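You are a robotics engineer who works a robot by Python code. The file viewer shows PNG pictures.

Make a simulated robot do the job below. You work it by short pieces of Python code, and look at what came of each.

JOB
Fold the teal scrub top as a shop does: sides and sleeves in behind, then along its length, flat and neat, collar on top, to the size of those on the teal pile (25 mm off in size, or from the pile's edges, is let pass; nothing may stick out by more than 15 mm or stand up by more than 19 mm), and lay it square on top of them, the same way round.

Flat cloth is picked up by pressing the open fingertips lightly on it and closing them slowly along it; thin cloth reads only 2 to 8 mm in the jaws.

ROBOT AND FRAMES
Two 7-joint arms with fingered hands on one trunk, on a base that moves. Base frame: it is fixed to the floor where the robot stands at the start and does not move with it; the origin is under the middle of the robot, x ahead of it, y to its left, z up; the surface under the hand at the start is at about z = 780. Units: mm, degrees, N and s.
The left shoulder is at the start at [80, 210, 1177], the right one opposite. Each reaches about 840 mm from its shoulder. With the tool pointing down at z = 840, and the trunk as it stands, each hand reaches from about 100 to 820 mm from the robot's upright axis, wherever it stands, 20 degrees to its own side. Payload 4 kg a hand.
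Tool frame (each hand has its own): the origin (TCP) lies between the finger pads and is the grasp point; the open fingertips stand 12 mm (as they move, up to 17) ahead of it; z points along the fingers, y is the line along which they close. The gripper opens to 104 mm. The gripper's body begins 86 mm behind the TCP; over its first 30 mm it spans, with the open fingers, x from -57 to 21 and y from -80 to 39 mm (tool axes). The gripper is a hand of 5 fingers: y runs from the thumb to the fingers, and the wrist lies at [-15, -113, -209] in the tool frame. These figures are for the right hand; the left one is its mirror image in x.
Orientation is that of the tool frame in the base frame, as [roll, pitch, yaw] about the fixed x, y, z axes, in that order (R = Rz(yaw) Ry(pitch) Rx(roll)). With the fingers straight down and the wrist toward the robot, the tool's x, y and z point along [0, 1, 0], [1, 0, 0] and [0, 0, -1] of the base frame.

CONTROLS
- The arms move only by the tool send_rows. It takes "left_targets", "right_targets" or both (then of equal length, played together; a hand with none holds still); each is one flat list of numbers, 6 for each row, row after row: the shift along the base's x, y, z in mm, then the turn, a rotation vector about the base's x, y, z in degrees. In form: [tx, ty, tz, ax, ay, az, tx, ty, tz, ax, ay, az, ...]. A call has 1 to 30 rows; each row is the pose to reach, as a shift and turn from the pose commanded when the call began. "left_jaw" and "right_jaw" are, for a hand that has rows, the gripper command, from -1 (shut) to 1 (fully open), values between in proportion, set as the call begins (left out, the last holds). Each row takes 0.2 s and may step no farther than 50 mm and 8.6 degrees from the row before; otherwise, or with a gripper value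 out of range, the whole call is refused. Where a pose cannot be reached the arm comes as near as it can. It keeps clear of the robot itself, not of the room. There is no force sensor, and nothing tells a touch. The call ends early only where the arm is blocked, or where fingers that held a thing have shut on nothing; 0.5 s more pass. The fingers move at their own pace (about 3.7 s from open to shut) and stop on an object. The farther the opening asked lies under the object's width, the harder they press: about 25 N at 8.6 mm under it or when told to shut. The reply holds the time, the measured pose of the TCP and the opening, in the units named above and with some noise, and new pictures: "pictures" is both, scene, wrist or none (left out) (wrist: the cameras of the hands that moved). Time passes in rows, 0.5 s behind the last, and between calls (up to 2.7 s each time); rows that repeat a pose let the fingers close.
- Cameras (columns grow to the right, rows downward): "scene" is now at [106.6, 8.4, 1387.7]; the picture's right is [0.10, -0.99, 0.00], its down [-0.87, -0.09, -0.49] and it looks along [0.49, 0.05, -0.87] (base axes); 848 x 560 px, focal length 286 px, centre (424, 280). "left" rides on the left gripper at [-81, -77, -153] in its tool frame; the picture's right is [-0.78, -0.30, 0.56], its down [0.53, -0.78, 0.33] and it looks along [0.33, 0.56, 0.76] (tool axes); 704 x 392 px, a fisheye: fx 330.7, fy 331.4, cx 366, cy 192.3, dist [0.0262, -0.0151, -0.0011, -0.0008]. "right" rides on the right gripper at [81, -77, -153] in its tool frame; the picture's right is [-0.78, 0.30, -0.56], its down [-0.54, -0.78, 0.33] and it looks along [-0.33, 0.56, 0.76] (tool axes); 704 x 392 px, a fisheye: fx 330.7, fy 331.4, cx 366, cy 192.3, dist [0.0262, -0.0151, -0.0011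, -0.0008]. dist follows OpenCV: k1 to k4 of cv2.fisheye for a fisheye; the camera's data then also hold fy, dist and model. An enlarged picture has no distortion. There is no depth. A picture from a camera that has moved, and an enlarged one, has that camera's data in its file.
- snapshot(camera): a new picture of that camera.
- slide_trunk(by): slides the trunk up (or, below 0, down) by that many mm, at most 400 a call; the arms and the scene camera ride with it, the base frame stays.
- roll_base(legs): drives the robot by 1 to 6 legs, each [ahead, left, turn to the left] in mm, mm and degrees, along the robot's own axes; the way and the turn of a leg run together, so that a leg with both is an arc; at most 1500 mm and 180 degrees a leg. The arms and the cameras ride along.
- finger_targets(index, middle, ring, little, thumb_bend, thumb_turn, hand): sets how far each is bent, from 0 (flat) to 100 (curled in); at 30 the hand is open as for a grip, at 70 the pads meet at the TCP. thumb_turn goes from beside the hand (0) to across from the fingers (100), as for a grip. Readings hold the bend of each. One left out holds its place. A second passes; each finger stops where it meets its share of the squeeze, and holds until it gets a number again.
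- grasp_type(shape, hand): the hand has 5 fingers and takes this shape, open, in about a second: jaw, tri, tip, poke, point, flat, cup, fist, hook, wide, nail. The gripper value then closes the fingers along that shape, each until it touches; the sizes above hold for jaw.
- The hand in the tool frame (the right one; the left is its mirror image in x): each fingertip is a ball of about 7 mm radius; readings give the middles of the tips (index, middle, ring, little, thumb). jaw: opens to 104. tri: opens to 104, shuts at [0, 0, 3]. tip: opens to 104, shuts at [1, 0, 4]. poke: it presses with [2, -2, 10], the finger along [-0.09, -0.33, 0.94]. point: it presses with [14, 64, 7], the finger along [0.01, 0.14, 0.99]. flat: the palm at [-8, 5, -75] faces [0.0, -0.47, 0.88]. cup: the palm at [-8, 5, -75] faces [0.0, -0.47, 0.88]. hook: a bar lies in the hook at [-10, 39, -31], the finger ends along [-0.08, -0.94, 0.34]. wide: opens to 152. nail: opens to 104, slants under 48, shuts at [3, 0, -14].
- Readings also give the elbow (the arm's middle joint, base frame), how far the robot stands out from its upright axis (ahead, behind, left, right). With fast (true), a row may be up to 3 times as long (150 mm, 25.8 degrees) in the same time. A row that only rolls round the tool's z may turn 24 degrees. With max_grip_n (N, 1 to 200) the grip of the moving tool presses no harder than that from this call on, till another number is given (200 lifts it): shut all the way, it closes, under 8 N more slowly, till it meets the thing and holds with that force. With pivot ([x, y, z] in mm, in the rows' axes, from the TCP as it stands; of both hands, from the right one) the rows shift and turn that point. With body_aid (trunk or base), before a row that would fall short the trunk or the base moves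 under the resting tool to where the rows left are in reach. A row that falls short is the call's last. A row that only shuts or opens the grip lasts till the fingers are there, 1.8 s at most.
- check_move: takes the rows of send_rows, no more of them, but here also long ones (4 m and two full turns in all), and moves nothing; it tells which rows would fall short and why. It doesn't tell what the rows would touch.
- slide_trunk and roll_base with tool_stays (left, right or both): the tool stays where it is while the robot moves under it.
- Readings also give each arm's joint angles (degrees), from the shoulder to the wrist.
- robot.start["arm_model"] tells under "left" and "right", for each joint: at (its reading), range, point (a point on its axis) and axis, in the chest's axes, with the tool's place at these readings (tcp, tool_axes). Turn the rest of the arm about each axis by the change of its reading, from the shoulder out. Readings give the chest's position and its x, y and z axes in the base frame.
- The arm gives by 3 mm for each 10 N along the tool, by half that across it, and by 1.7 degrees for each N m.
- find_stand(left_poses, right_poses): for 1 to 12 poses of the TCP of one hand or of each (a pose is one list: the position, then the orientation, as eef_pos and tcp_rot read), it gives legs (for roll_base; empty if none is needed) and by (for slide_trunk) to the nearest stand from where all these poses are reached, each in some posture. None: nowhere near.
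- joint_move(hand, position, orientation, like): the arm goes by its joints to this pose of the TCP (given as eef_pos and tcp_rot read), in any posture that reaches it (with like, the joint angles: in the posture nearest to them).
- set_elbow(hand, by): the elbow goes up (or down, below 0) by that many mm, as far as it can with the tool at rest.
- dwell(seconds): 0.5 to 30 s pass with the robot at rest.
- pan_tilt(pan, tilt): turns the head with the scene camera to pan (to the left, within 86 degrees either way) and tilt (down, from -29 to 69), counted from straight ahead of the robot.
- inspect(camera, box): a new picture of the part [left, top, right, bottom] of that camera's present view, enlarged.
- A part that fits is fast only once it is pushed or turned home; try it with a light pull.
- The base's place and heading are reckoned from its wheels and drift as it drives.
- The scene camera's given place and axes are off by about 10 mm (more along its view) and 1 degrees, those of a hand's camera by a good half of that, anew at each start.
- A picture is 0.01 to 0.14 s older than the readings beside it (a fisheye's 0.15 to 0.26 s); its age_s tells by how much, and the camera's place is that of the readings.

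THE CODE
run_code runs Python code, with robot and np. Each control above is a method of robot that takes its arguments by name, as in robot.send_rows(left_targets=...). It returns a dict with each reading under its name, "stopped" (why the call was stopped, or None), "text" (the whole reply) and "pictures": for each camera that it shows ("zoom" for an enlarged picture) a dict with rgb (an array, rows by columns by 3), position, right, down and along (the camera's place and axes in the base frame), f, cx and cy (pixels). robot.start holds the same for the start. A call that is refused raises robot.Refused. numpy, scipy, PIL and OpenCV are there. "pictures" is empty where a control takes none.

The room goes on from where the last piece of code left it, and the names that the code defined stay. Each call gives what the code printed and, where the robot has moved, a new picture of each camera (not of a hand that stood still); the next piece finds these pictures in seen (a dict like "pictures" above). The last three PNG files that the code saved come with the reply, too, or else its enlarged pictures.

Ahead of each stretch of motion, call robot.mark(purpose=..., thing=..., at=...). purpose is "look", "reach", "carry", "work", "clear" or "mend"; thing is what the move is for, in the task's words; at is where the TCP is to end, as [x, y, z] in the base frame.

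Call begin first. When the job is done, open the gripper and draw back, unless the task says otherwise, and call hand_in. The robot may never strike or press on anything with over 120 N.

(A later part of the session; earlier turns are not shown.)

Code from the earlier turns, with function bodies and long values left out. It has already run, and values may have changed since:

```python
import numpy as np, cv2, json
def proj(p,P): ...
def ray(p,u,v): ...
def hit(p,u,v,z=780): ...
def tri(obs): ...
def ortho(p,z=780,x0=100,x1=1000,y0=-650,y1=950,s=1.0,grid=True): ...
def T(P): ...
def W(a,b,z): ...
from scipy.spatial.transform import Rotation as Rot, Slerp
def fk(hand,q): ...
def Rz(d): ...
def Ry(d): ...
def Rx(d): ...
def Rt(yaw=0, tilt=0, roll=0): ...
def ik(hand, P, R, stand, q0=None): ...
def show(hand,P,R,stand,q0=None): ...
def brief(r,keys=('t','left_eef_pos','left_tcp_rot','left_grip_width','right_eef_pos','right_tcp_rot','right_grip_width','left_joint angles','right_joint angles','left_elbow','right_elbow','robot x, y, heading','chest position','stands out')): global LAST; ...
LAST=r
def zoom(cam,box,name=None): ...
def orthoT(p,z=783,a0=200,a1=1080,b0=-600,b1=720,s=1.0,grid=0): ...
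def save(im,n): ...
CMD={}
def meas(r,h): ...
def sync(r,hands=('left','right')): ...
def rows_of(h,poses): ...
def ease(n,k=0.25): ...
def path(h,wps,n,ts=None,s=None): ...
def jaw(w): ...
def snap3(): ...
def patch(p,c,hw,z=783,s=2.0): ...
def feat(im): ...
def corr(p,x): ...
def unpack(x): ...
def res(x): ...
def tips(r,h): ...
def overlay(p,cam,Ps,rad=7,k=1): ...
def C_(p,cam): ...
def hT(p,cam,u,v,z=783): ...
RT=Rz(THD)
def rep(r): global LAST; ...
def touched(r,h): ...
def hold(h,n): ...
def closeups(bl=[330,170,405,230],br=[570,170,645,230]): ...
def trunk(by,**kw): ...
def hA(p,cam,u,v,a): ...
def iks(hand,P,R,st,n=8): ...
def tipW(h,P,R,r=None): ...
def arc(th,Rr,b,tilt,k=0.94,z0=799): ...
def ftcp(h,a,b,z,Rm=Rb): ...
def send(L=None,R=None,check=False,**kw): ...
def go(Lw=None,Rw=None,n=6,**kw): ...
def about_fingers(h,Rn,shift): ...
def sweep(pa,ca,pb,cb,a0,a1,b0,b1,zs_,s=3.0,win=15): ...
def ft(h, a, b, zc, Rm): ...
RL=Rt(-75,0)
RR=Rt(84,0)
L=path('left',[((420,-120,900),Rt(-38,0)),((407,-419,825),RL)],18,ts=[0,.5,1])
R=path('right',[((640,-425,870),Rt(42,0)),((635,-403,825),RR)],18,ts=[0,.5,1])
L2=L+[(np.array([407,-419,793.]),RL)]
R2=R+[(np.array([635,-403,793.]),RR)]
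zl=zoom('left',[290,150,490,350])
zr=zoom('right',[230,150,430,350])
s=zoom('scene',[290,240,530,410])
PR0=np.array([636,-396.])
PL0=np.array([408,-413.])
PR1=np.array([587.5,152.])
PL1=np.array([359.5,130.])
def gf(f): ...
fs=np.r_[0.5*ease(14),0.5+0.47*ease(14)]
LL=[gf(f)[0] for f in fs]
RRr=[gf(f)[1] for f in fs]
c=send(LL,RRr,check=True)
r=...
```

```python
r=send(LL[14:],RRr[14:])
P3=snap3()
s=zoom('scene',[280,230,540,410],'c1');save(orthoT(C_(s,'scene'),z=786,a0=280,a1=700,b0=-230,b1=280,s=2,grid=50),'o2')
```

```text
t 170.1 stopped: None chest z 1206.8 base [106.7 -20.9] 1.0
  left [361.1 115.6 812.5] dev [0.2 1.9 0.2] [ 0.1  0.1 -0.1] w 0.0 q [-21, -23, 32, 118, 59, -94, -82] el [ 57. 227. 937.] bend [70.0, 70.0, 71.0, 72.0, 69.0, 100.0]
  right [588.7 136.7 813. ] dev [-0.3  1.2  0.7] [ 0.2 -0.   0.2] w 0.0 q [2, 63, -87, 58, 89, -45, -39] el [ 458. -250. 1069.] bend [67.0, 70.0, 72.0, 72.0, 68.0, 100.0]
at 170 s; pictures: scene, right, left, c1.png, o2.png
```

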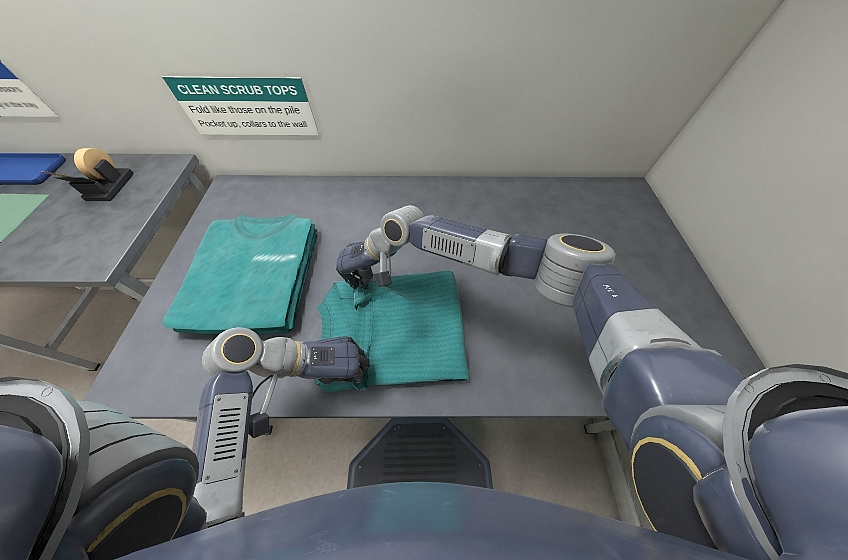

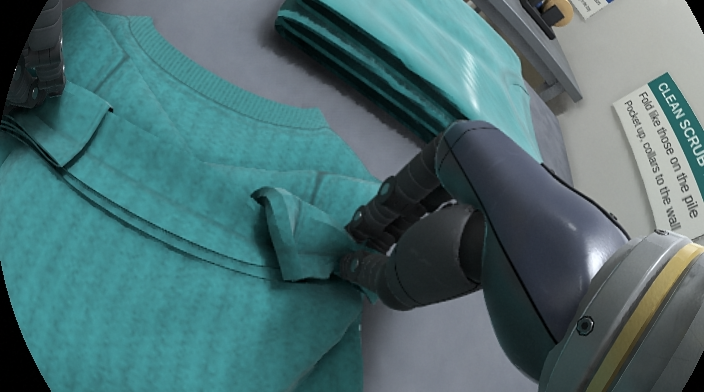

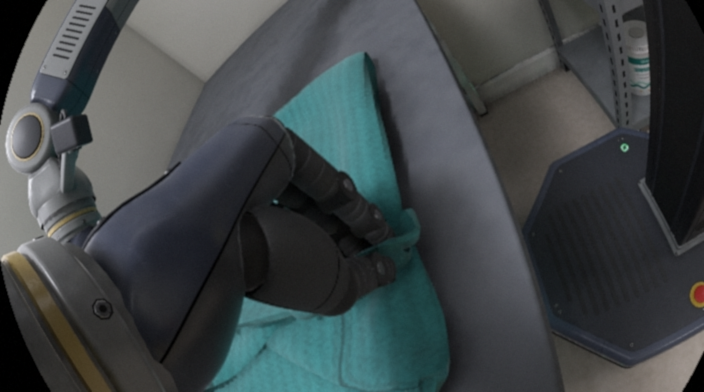

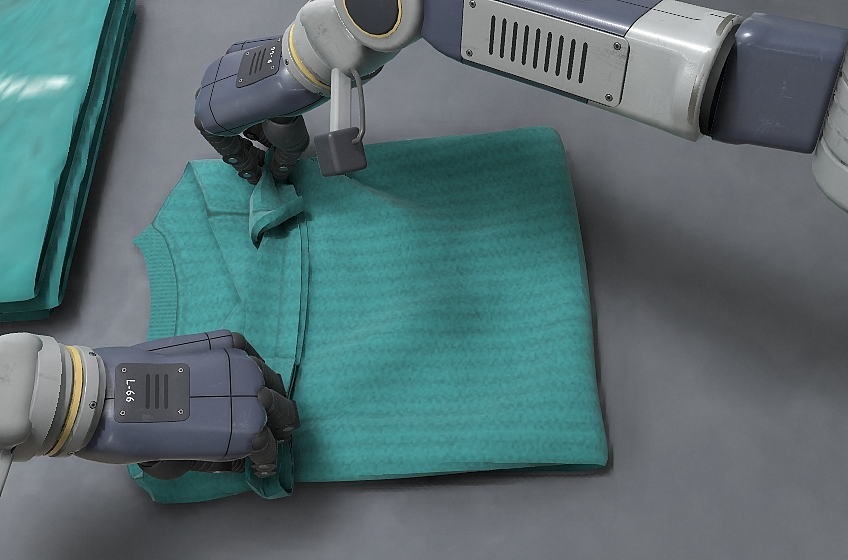

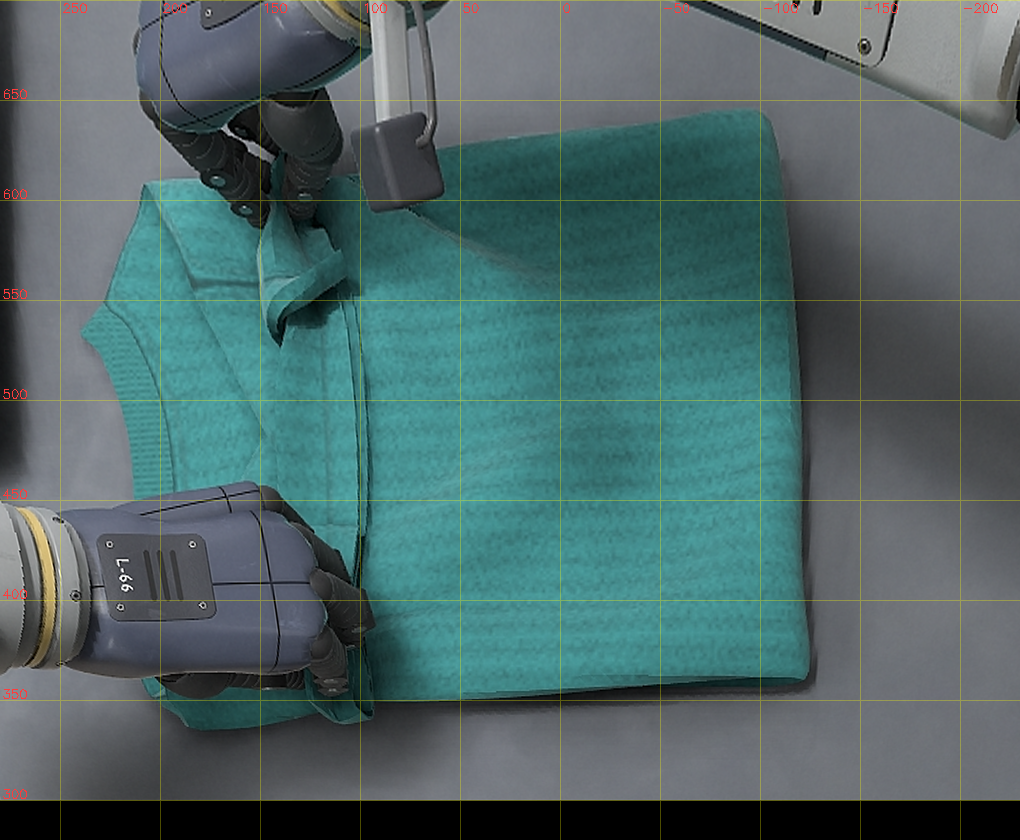

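```python
S=snap3()
save(S['scene']['rgb'],'s')
z=zoom('scene',[250,130,560,400],'zs')
save(orthoT(C_(z,'scene'),800,280,760,-220,340,1.8,50),'o')
save(np.vstack([S['left']['rgb'],S['right']['rgb']]),'w')
```

```text
at 174 s; pictures: zs.png, o.png, w.png
```

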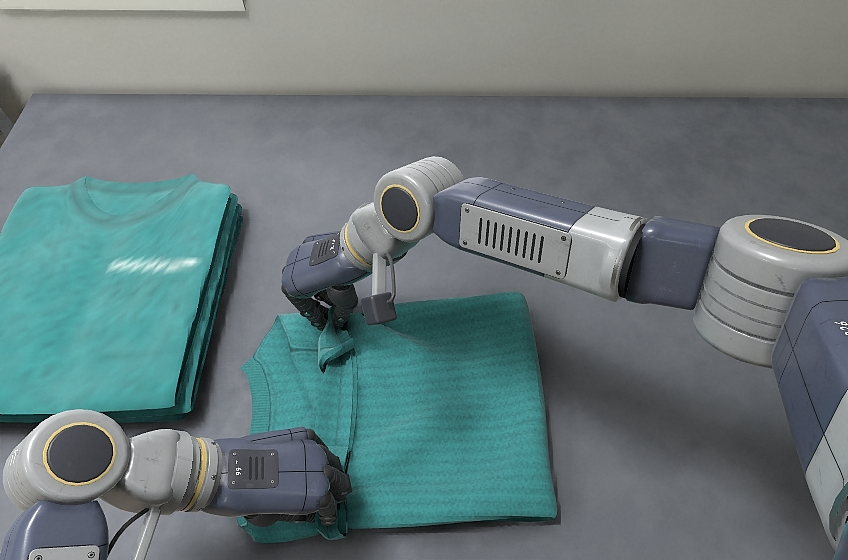

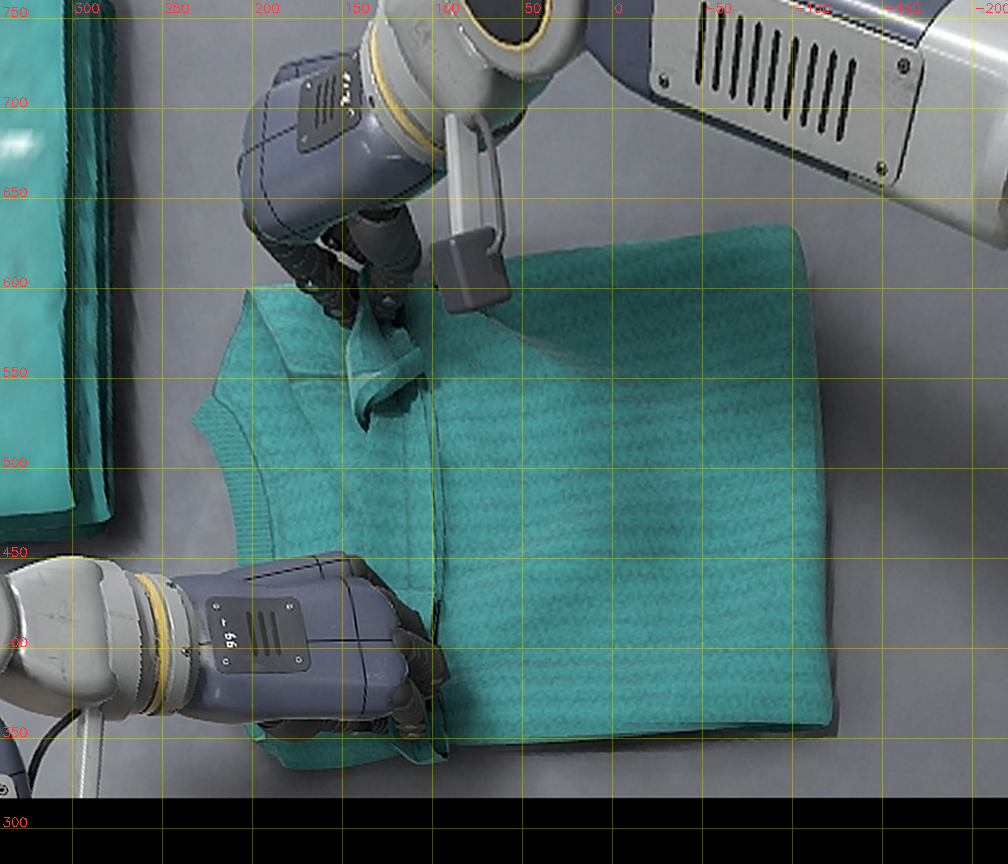

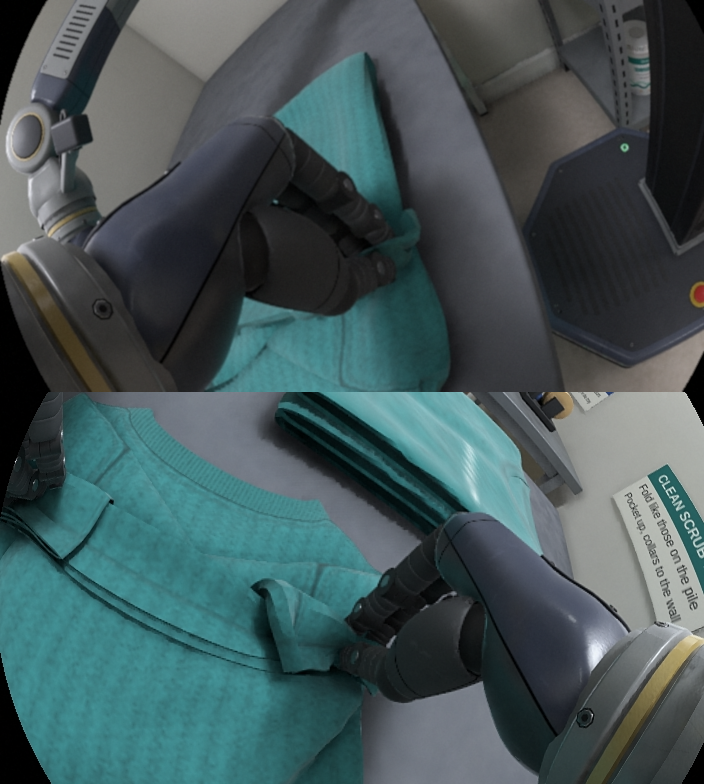

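```python
z1=zoom('right',[0,0,460,330],'z1')
z2=zoom('left',[180,130,520,392],'z2')
z3=zoom('scene',[325,225,405,400],'z3')
```

```text
at 177 s; pictures: z1.png, z2.png, z3.png
```

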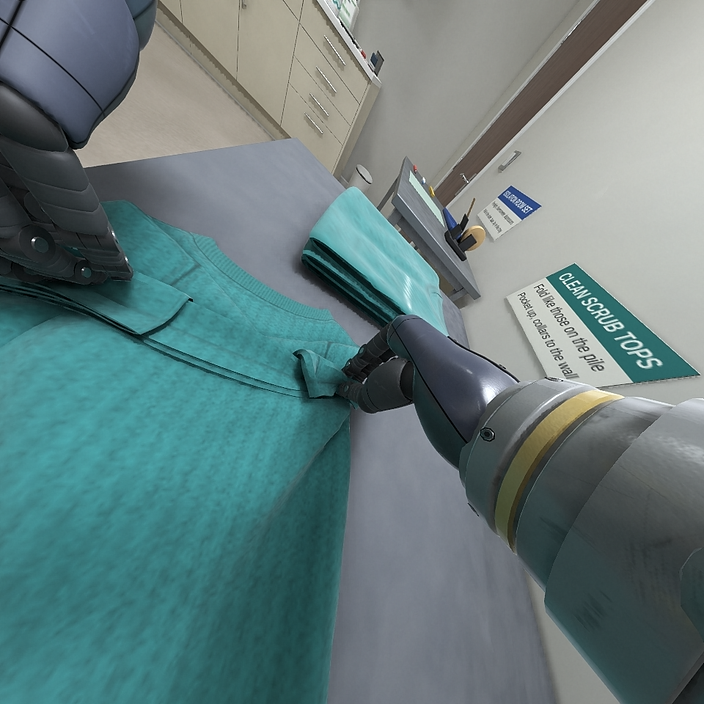

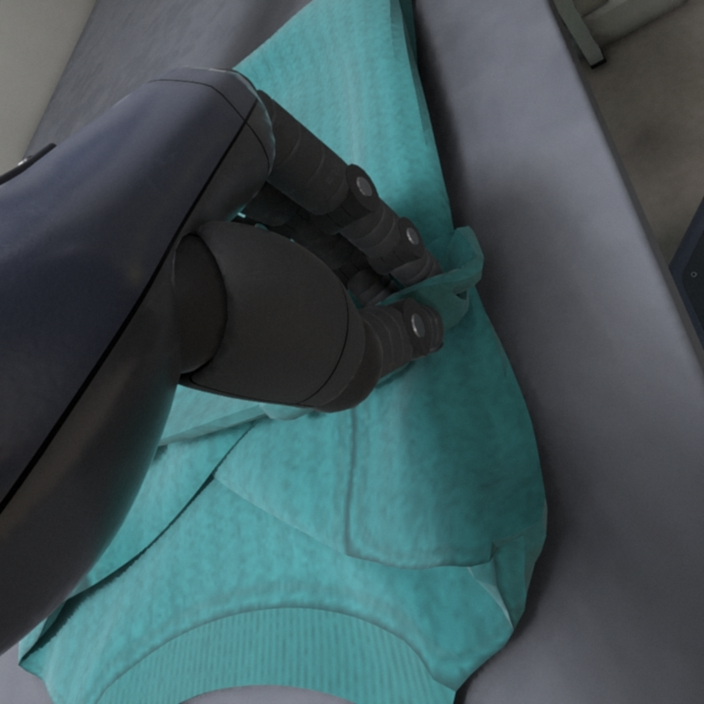

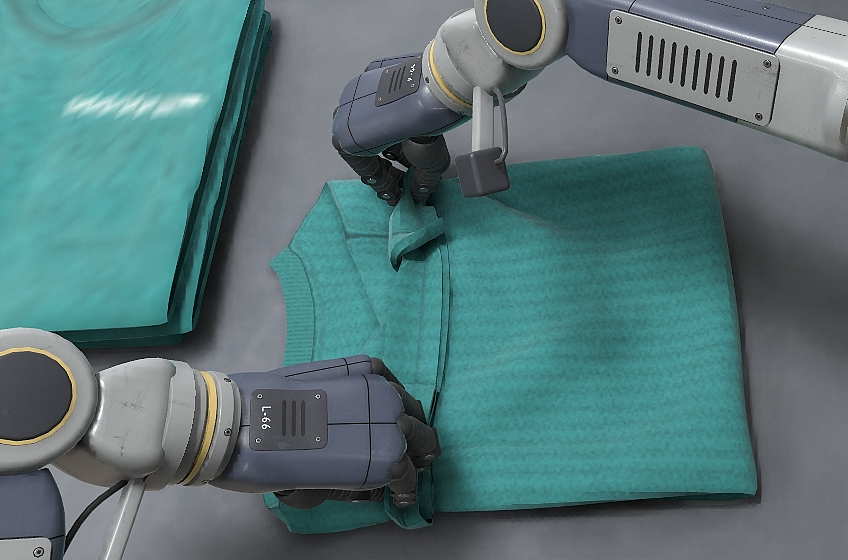

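```python
robot.mark(purpose='work',thing='teal scrub top: hem up to the shoulders',at=W(588,150,818).round(0).tolist())
r=go([(CMD['left'][0]+np.array([-1,14,6]),CMD['left'][1])],[(CMD['right'][0]+np.array([-1,14,6]),CMD['right'][1])],n=3)
robot.mark(purpose='clear',thing='teal scrub top: hem',at=W(588,150,818).round(0).tolist())
r=send(hold('left',2),hold('right',2),left_jaw=jaw(74),right_jaw=jaw(74))
S=snap3()
z=zoom('scene',[300,210,480,400],'zs')
save(orthoT(C_(z,'scene'),800,280,760,-220,340,1.8,50),'o')
save(np.vstack([S['left']['rgb'],S['right']['rgb']]),'w')
```

```text
t 178.7 stopped: None chest z 1206.7 base [106.6 -20.8] 1.0
  left [360.3 128.3 818.5] dev [0.4 0.6 0.2] [ 0.2  0.1 -0.1] w 0.0 q [-20, -22, 35, 119, 60, -97, -83] el [ 60. 224. 935.] bend [70.0, 70.0, 71.0, 72.0, 69.0, 100.0]
  right [587.9 150.1 818.2] dev [-0.1  0.6 -0.1] [ 0.3 -0.   0.2] w 0.0 q [-1, 64, -86, 57, 89, -45, -38] el [ 460. -239. 1072.] bend [67.0, 70.0, 72.0, 72.0, 68.0, 100.0]
t 179.8 stopped: None chest z 1206.7 base [106.6 -20.8] 1.0
  left [360.3 128.3 818.5] dev [0.4 0.6 0.2] [ 0.2  0.1 -0.1] w 74.1 q [-20, -22, 35, 119, 60, -97, -83] el [ 60. 225. 935.] bend [41.0, 42.0, 41.0, 42.0, 41.0, 99.0]
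  right [587.9 150.2 818. ] dev [-0.1  0.7 -0.3] [ 0.2 -0.   0.2] w 72.2 q [-1, 64, -86, 57, 89, -45, -38] el [ 460. -239. 1072.] bend [42.0, 42.0, 42.0, 42.0, 43.0, 99.0]
at 180 s; pictures: scene, right, left, zs.png, o.png, w.png
```

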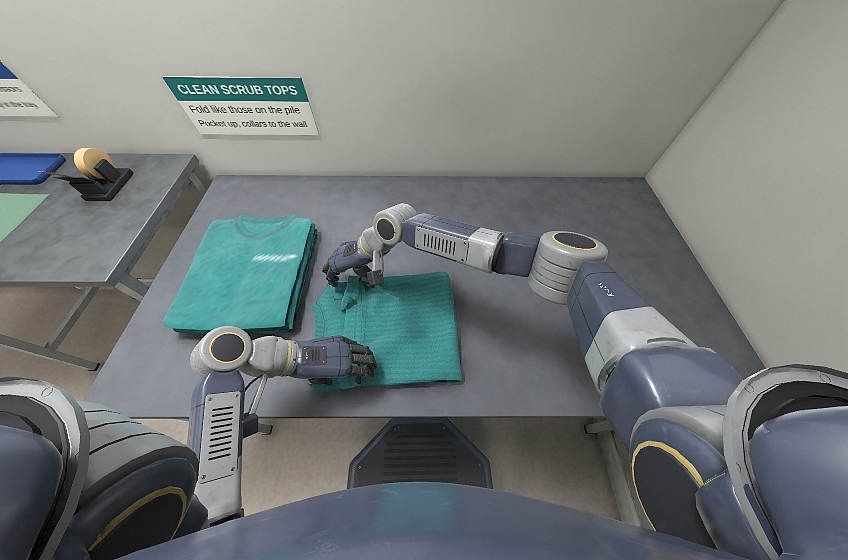

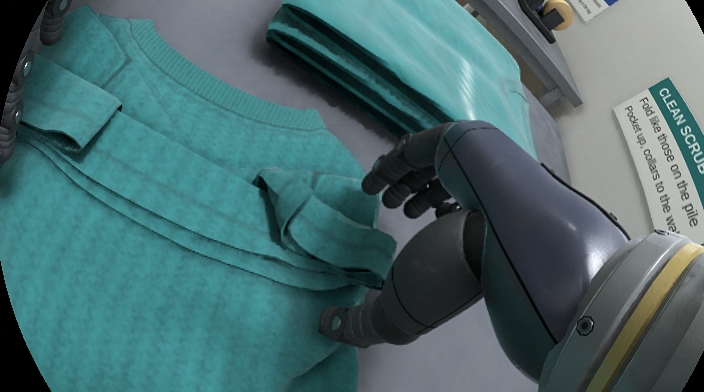

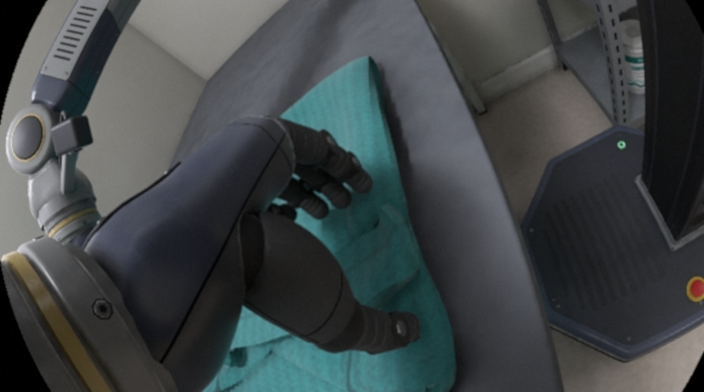

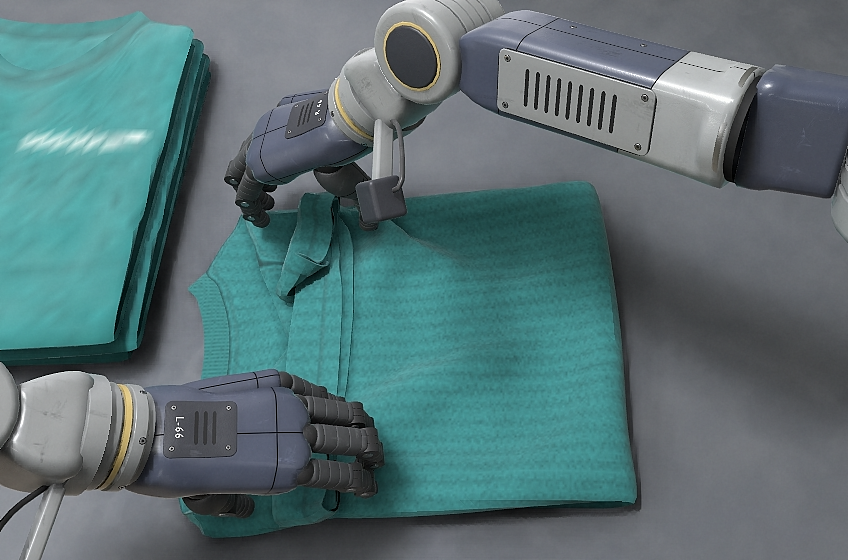

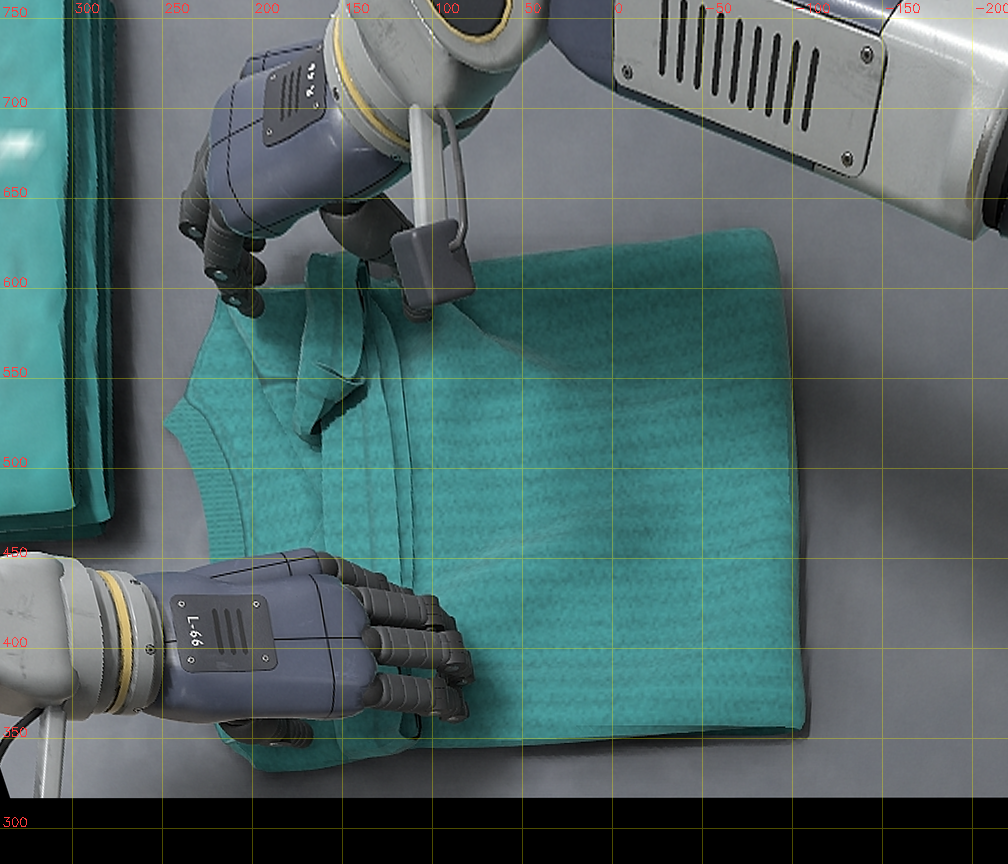

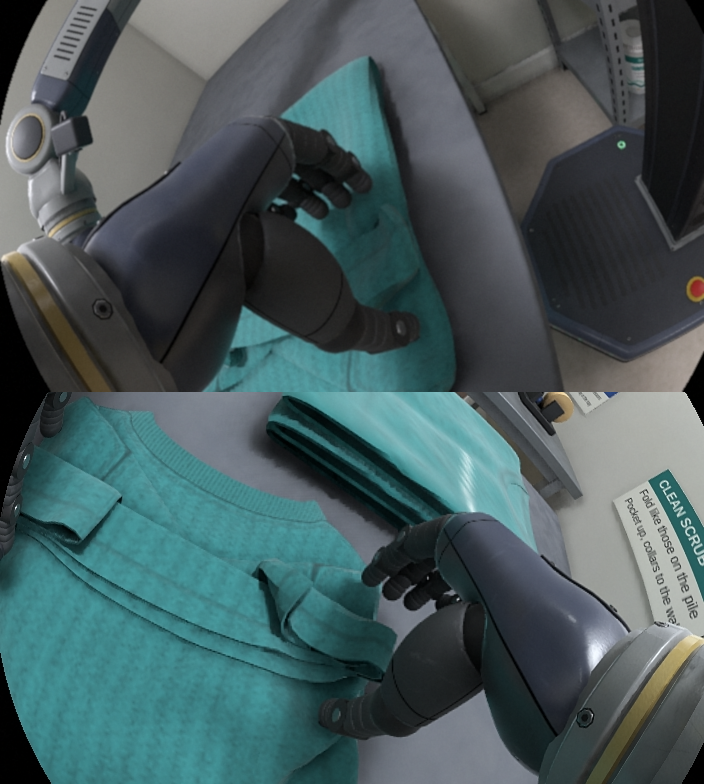

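```python
zs=zoom('scene',[305,262,415,392],'zs')
zr=zoom('right',[100,60,420,380],'zr')
from scipy.ndimage import gaussian_filter
def stereo(pa,pb,a0,a1,b0,b1,zs_,s=1.5,sig=7):
    sc=[]
    for z_ in zs_:
        ia=orthoT(pa,z_,a0,a1,b0,b1,s).astype(float)[...,1]; ib=orthoT(pb,z_,a0,a1,b0,b1,s).astype(float)[...,1]
        v=(ia>5)&(ib>5)
        ia=gaussian_filter(ia,1.0*s)-gaussian_filter(ia,4*s); ib=gaussian_filter(ib,1.0*s)-gaussian_filter(ib,4*s)
        n=gaussian_filter(ia*ib,sig*s)/np.sqrt(gaussian_filter(ia*ia,sig*s)*gaussian_filter(ib*ib,sig*s)+1e-6)
        sc.append(np.where(v,n,-1))
    sc=np.array(sc); return np.array(zs_)[sc.argmax(0)],sc.max(0)
zz=np.arange(772,830,1.0)
Hh,Cf=stereo(C_(zs,'scene'),C_(S['right'],'right'),400,640,0,260,zz)
print('      '+' '.join('%4d'%b for b in range(240,0,-15)))
for a in range(620,410,-15):
    print(a,' ',' '.join(('%4d'%Hh[int((640-a)*1.5),int((260-b)*1.5)] if Cf[int((640-a)*1.5),int((260-b)*1.5)]>0.5 else '   .') for b in range(240,0,-15)))
save(np.hstack([orthoT(C_(zs,'scene'),800,400,640,60,260,2.5,50),orthoT(C_(S['right'],'right'),800,400,640,60,260,2.5,50)]),'o')
```

```text
240  225  210  195  180  165  150  135  120  105   90   75   60   45   30   15
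620      .    .    .    .    .    .    .  772    .    .    .    .    .    .    .    .
605      .    .    .  804    .    .  806  811    .    .    .    .    .    .    .    .
590      .    .  805  804    .  800  797  776  772    .    .    .    .    .    .    .
575    780  780  786  788  794  796  787  782  772    .    .    .    .    .    .    .
560    779  779  786  787  791    .    .  776  772    .  802    .    .    .    .    .
545    778  778  781  786    .    .  808  778  772    .  805  798    .    .    .    .
530    777  777  778    .  784  795  806  772  772    .  799  796    .    .    .    .
515    776  776  776  779  782  786  815  772  772    .    .  796  794    .    .    .
500    776  775  775  778  779    .  772  772    .    .    .  796  794    .    .    .
485    776  773  773    .  782  784  774  772    .    .  772  794  795    .    .    .
470    777  773    .    .    .    .    .  774    .    .  773  813  812  813    .    .
455      .    .    .    .    .    .    .    .    .    .    .  827    .  786    .    .
440      .    .    .    .    .    .    .    .    .    .    .    .  789    .    .    .
425      .    .    .    .    .    .    .    .    .    .    .    .    .    .    .    .
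at 180 s; pictures: zs.png, zr.png, o.png
```

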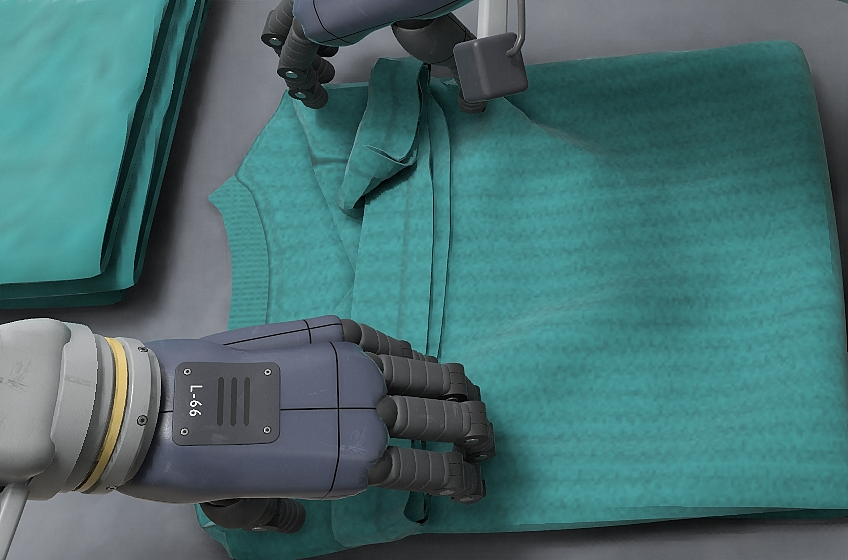

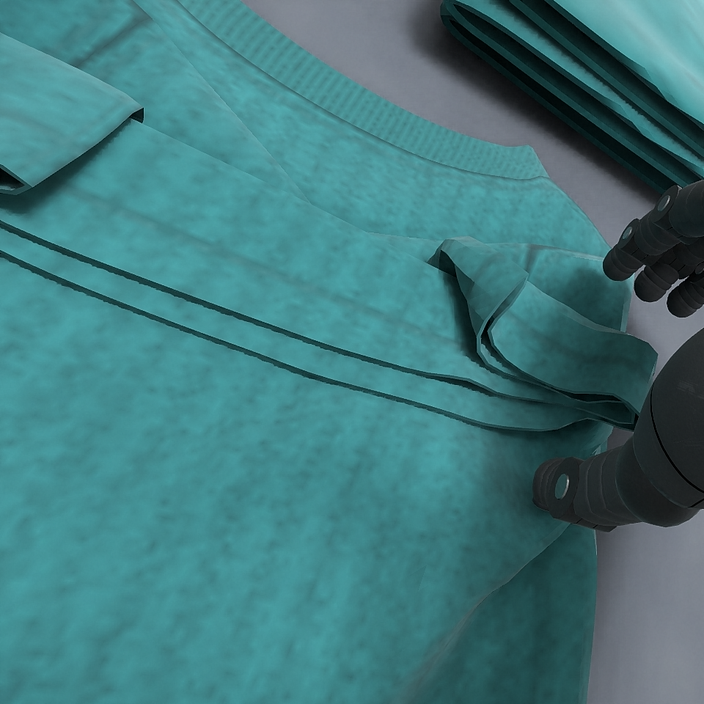

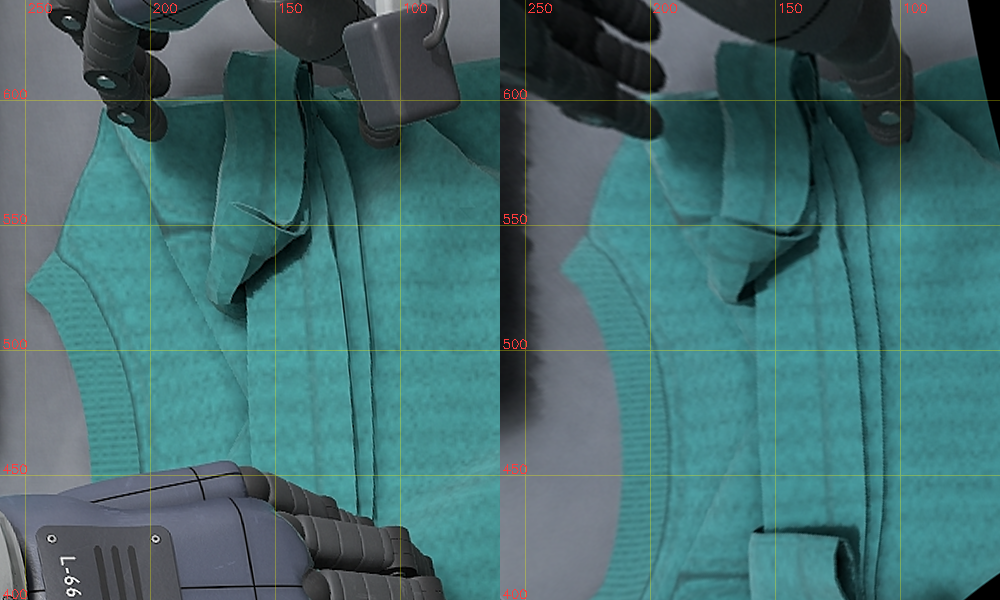

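```python
from scipy.optimize import least_squares
def hp(im,s):
    g=im.astype(np.float32)[...,1]; return (gaussian_filter(g,0.8*s)-gaussian_filter(g,4*s)).astype(np.float32)
def disp(pa,pb,pts,z0=798,s=3,win=13,srch=22):
    out=[]
    for a,b in pts:
        ia=orthoT(pa,z0,a-win-6,a+win+6,b-win-6,b+win+6,s); ib=orthoT(pb,z0,a-win-srch,a+win+srch,b-win-srch,b+win+srch,s)
        if ia[...,1].min()<3: continue
        t=hp(ia,s)[6*s:-6*s,6*s:-6*s]; m=cv2.matchTemplate(hp(ib,s),t,cv2.TM_CCOEFF_NORMED)
        i,j=np.unravel_index(m.argmax(),m.shape)
        out.append((a,b,srch-i/s,srch-j/s,m.max()))
    return np.array(out)
pa=C_(zs,'scene'); pb=C_(zr,'right')
pts=[(a,b) for a in range(430,600,15) for b in range(0,245,15)]
D=disp(pa,pb,pts)
D=D[D[:,4]>0.55]
ca=RT.T@np.array(pa['position']); cb=RT.T@np.array(pb['position']); print(ca,cb,len(D))
def model(x,D,z0=798):
    p=D[:,:2]; d=D[:,2:4]-x[:2]-x[2]*np.c_[-(p[:,1]-120),p[:,0]-500]/100
    e=(p-cb[:2])/(cb[2]-z0)-(p-ca[:2])/(ca[2]-z0)
    n=np.linalg.norm(e,axis=1); h=(d*e).sum(1)/n**2; perp=(d[:,0]*e[:,1]-d[:,1]*e[:,0])/n
    return perp,h+z0,n
f=least_squares(lambda x:np.r_[model(x,D)[0],x[2]*0.5],np.zeros(3),loss='cauchy',f_scale=0.5); print(f.x)
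perp,h,n=model(f.x,D)
print('      '+' '.join('%4d'%b for b in range(240,-1,-15)))
for a in range(595,425,-15):
    row=[]
    for b in range(240,-1,-15):
        k=np.where((D[:,0]==a)&(D[:,1]==b)&(abs(perp)<1.2))[0]
        row.append('%4d'%h[k[0]] if len(k) else '   .')
    print(a,' ',' '.join(row))
```

```text
[ 211.56385979  -19.4700721  1423.37983741] [503.09798621  66.49069437 968.28617227] 105
[ 2.64506565 -3.98774264  0.16435056]
       240  225  210  195  180  165  150  135  120  105   90   75   60   45   30   15    0
595      .    .    .    .    .  817    .    .    .    .    .    .    .    .    .    .    .
580      .    .    .    .    .  811    .    .    .    .    .    .    .    .    .  799    .
565    788  787  796  796    .    .    .    .    .    .    .  814    .    .    .    .    .
550    787  786    .  795    .    .    .    .  805  810  813  809    .    .    .    .    .
535    786  786  787    .    .    .    .    .  808  808  808  804  803    .    .    .    .
520    784  786  785    .    .    .    .    .  804  806  805  801  800    .    .    .    .
505    784  785  785  785    .    .    .  802  803  801  802  801  798    .    .    .    .
490    785  784  784  784  787    .  802  802  801  799  799  800  797    .    .    .    .
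475    785  784  784  783  786    .  802  801  801  798  798    .    .    .    .    .    .
460      .    .    .    .    .    .    .  802  801  798    .    .    .    .    .    .    .
445      .    .    .    .    .    .    .    .  796  781    .    .    .    .    .    .    .
430      .    .    .    .    .    .    .    .    .    .    .    .    .    .    .    .    .
at 180 s; pictures: none, as the robot has not moved
```

```python
RL=Rt(-85,-18); RRa=Rt(-10,-2)
tipL=np.array([2.5,35,5.5])   # left index/middle tips at opening 56
def ftl(a,b,zc,Rm=RL,t=tipL): return (np.array([a,b,zc])-Rm@t,Rm)
print(LAST['left_fingertips'],LAST['right_fingertips'])
PL=CMD['left'][0]; PR=CMD['right'][0]
Lw=[(PL+[8,-2,20],Rt(-81,2)),ftl(462,84,828),ftl(468,86,812)]
Rw=[(PR+[-4,-8,28],Rt(80,1)),(np.array([505,10,850]),Rt(25,0)),(np.array([457,-43,822]),Rt(-8,-2)),(np.array([455,-45,808]),RRa)]
L=path('left',Lw,18,ts=[0,.25,.8,1]); R=path('right',Rw,18,ts=[0,.1,.58,.93,1])
print(np.max([np.degrees(Rot.from_matrix(R[i+1][1]@R[i][1].T).magnitude()) for i in range(len(R)-1)]))
c=send(L,R,check=True); print(c['text'][:600])
print(ftl(468,86,804))
```

```text
[[-5.9, 44.0, 3.7], [11.1, 44.0, 4.4], [28.2, 44.6, 0.8], [43.1, 44.9, -12.8], [0.2, -45.2, 3.1]] [[6.3, 44.0, 3.8], [-11.1, 43.6, 4.4], [-26.7, 44.6, 0.2], [-42.7, 45.5, -14.2], [-0.1, -44.7, 2.8]]
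7.770200935565493
every row is in reach
every row is in reach
left fingertips at the last pose, as now bent (base frame): [[386.0, 264.0, 811.0], [400.0, 272.0, 810.0], [416.0, 279.0, 813.0], [429.0, 284.0, 827.0], [349.0, 340.0, 839.0]]
right fingertips at the last pose, as now bent (base frame): [[473.0, 168.0, 802.0], [477.0, 151.0, 802.0], [481.0, 136.0, 806.0], [488.0, 121.0, 820.0], [388.0, 139.0, 806.0]]
(array([462.75649129, 117.24929571, 820.04640564]), array([[ 0.9961947 ,  0.08289004, -0.02693261],
       [ 0.08715574, -0.94743746,  0.30784109],
       [ 0.        , -0.30901699, -0.95105652]]))
at 180 s; pictures: scene
```

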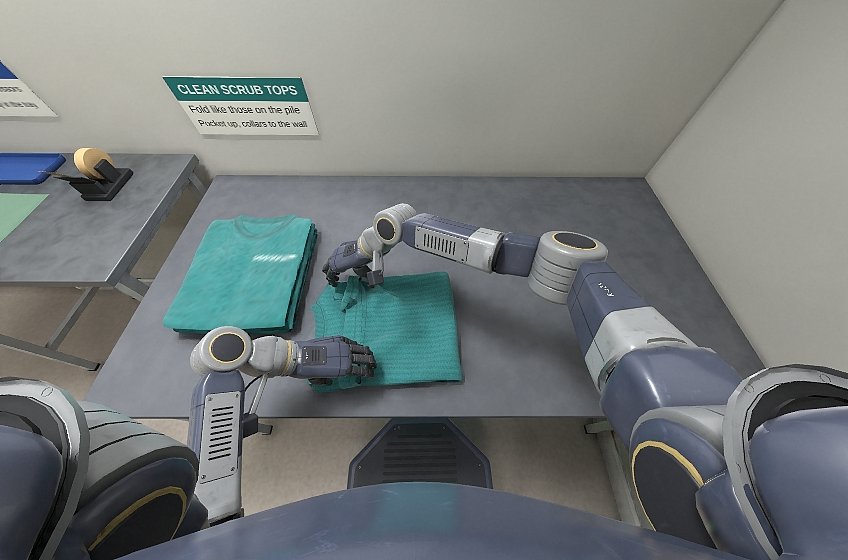

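```python
Lw=[(PL+[8,-2,20],Rt(-81,2)),ftl(462,84,828),ftl(468,88,808)]
Rw=[(PR+[-4,-8,28],Rt(80,1)),(np.array([505,10,850]),Rt(25,0)),(np.array([456,-44,820]),Rt(-9,-2)),(np.array([455,-45,796]),RRa)]
L=path('left',Lw,20,ts=[0,.25,.8,1]); R=path('right',Rw,20,ts=[0,.1,.53,.86,1])
print(np.max([np.degrees(Rot.from_matrix(R[i+1][1]@R[i][1].T).magnitude()) for i in range(len(R)-1)]))
robot.mark(purpose='reach',thing='teal scrub top: hold it and brush the hem flat',at=W(455,-45,796).round(0).tolist())
r=send(L,R,left_jaw=jaw(56))
print(r['left_fingertips'])
S=snap3()
z=zoom('scene',[300,210,480,400],'zs')
save(orthoT(C_(z,'scene'),800,280,760,-220,340,1.8,50),'o')
zr=zoom('right',[0,0,420,392],'zr')
```

```text
7.806334818341943
t 184.5 stopped: None chest z 1208.0 base [106.7 -20.9] 1.0
  left [462.9 119.1 823.6] dev [ 0.1 -0.2 -0.4] [-0.3  0.2  0.2] w 55.4 q [-10, 9, 4, 107, 20, -111, -72] el [213. 186. 909.] bend [49.0, 49.0, 48.0, 49.0, 49.0, 100.0]
  right [455.6 -46.  797.2] dev [ 0.6 -1.   1.2] [ 0.1 -0.2  0.2] w 76.0 q [31, 39, -111, 110, 1, -97, 96] el [ 352. -342.  981.] bend [42.0, 42.0, 42.0, 42.0, 40.0, 99.0]
[[-6.1, 35.0, 3.8], [11.2, 35.7, 4.8], [28.0, 36.2, 1.1], [43.4, 36.4, -13.6], [-0.1, -36.1, 3.1]]
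at 184 s; pictures: scene, right, left, zs.png, o.png, zr.png
```

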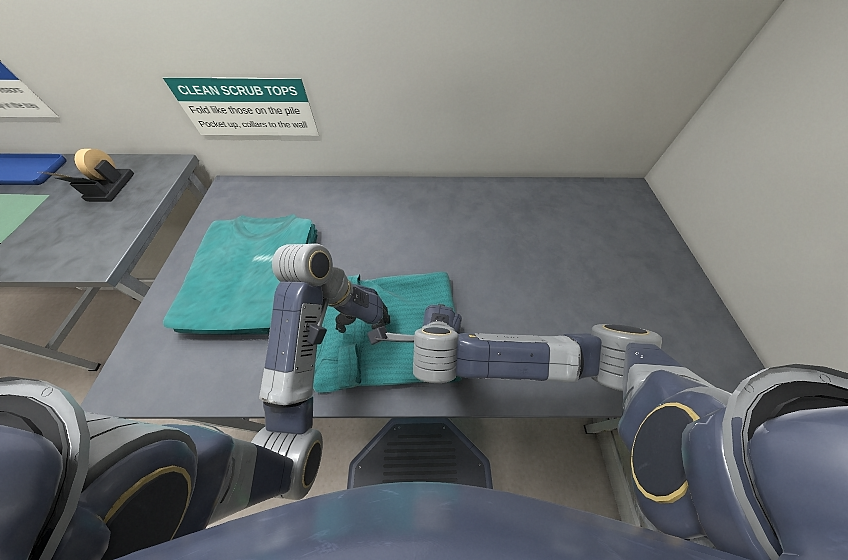

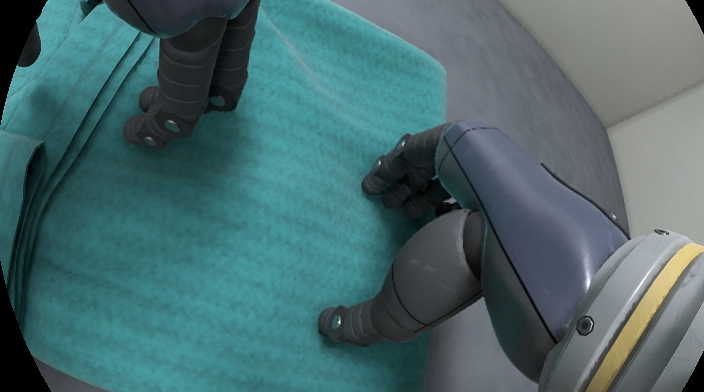

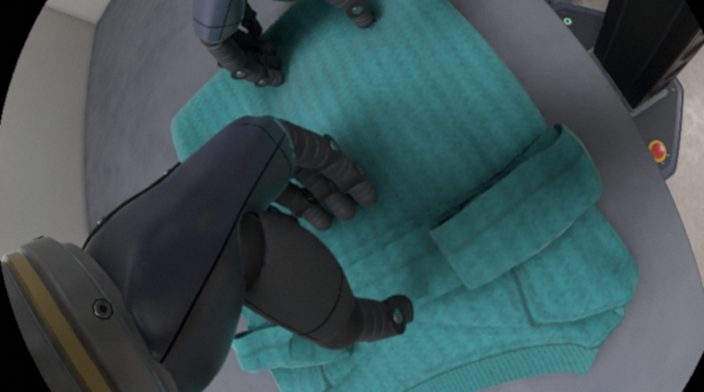

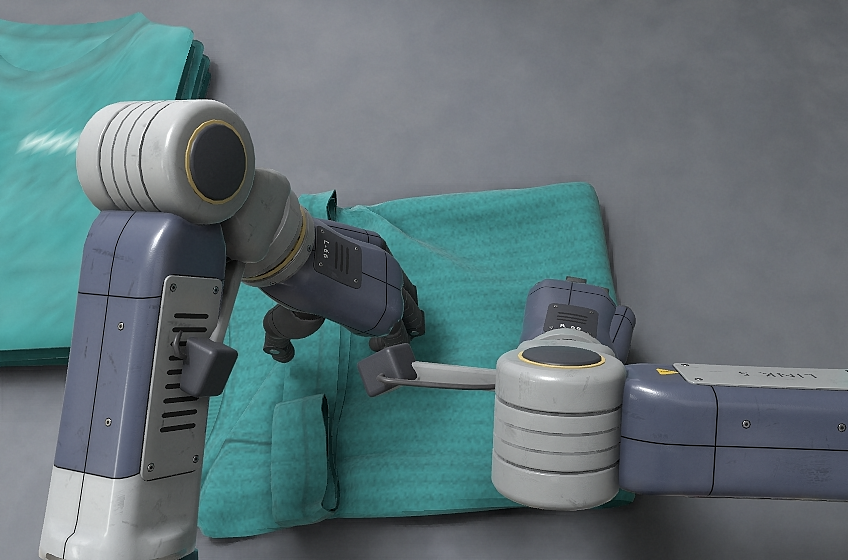

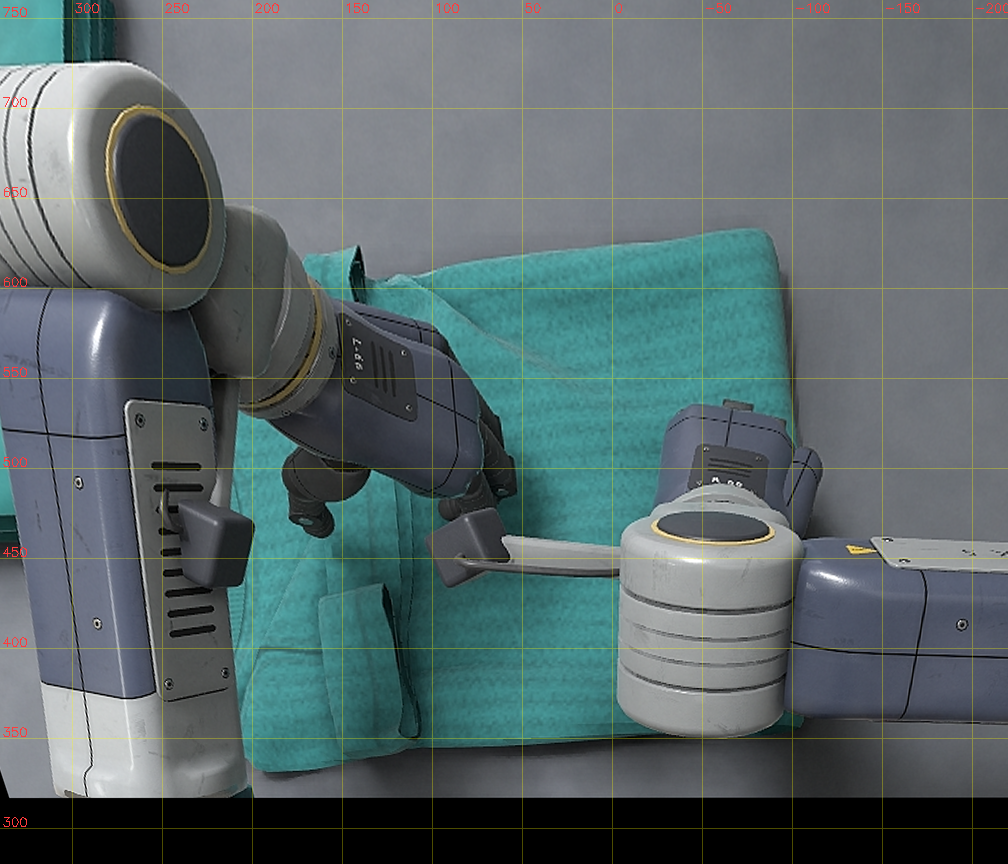

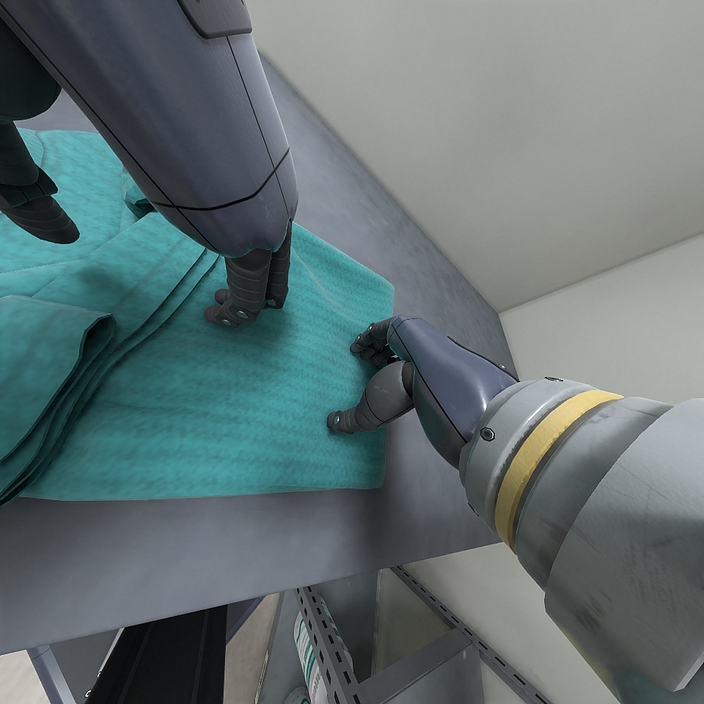

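```python
Lw=[ftl(468,100,803),ftl(466,130,802.5),ftl(464,165,801.5),ftl(462,192,801),ftl(460,212,822)]
L=path('left',Lw,12)
c=send(L,None,check=True)
if 'every row' in c['text']:
    robot.mark(purpose='work',thing='teal scrub top: brush the hem flat',at=W(*Lw[-1][0]).round(0).tolist())
    r=send(L,None)
    S=snap3()
    z=zoom('scene',[300,210,480,400],'zs')
    zr=zoom('right',[0,0,420,392],'zr')
else: print(c['text'])
```

```text
every row is in reach
t 187.4 stopped: None chest z 1207.1 base [106.6 -20.8] 1.0
  left [455.2 243.9 837.8] dev [ 0.5  0.7 -0.2] [ 0.  -0.1  0.1] w 55.4 q [63, 18, -53, 107, 38, -115, -80] el [206. 274. 919.] bend [49.0, 49.0, 48.0, 49.0, 49.0, 100.0]
  right [455.6 -45.7 797.2] dev [ 0.6 -0.7  1.2] [-0.  -0.1  0.1] w 64.7 q [31, 39, -111, 110, 1, -97, 96] el [ 352. -342.  980.] bend [46.0, 45.0, 50.0, 50.0, 45.0, 100.0]
at 187 s; pictures: scene, right, left, zs.png, zr.png
```

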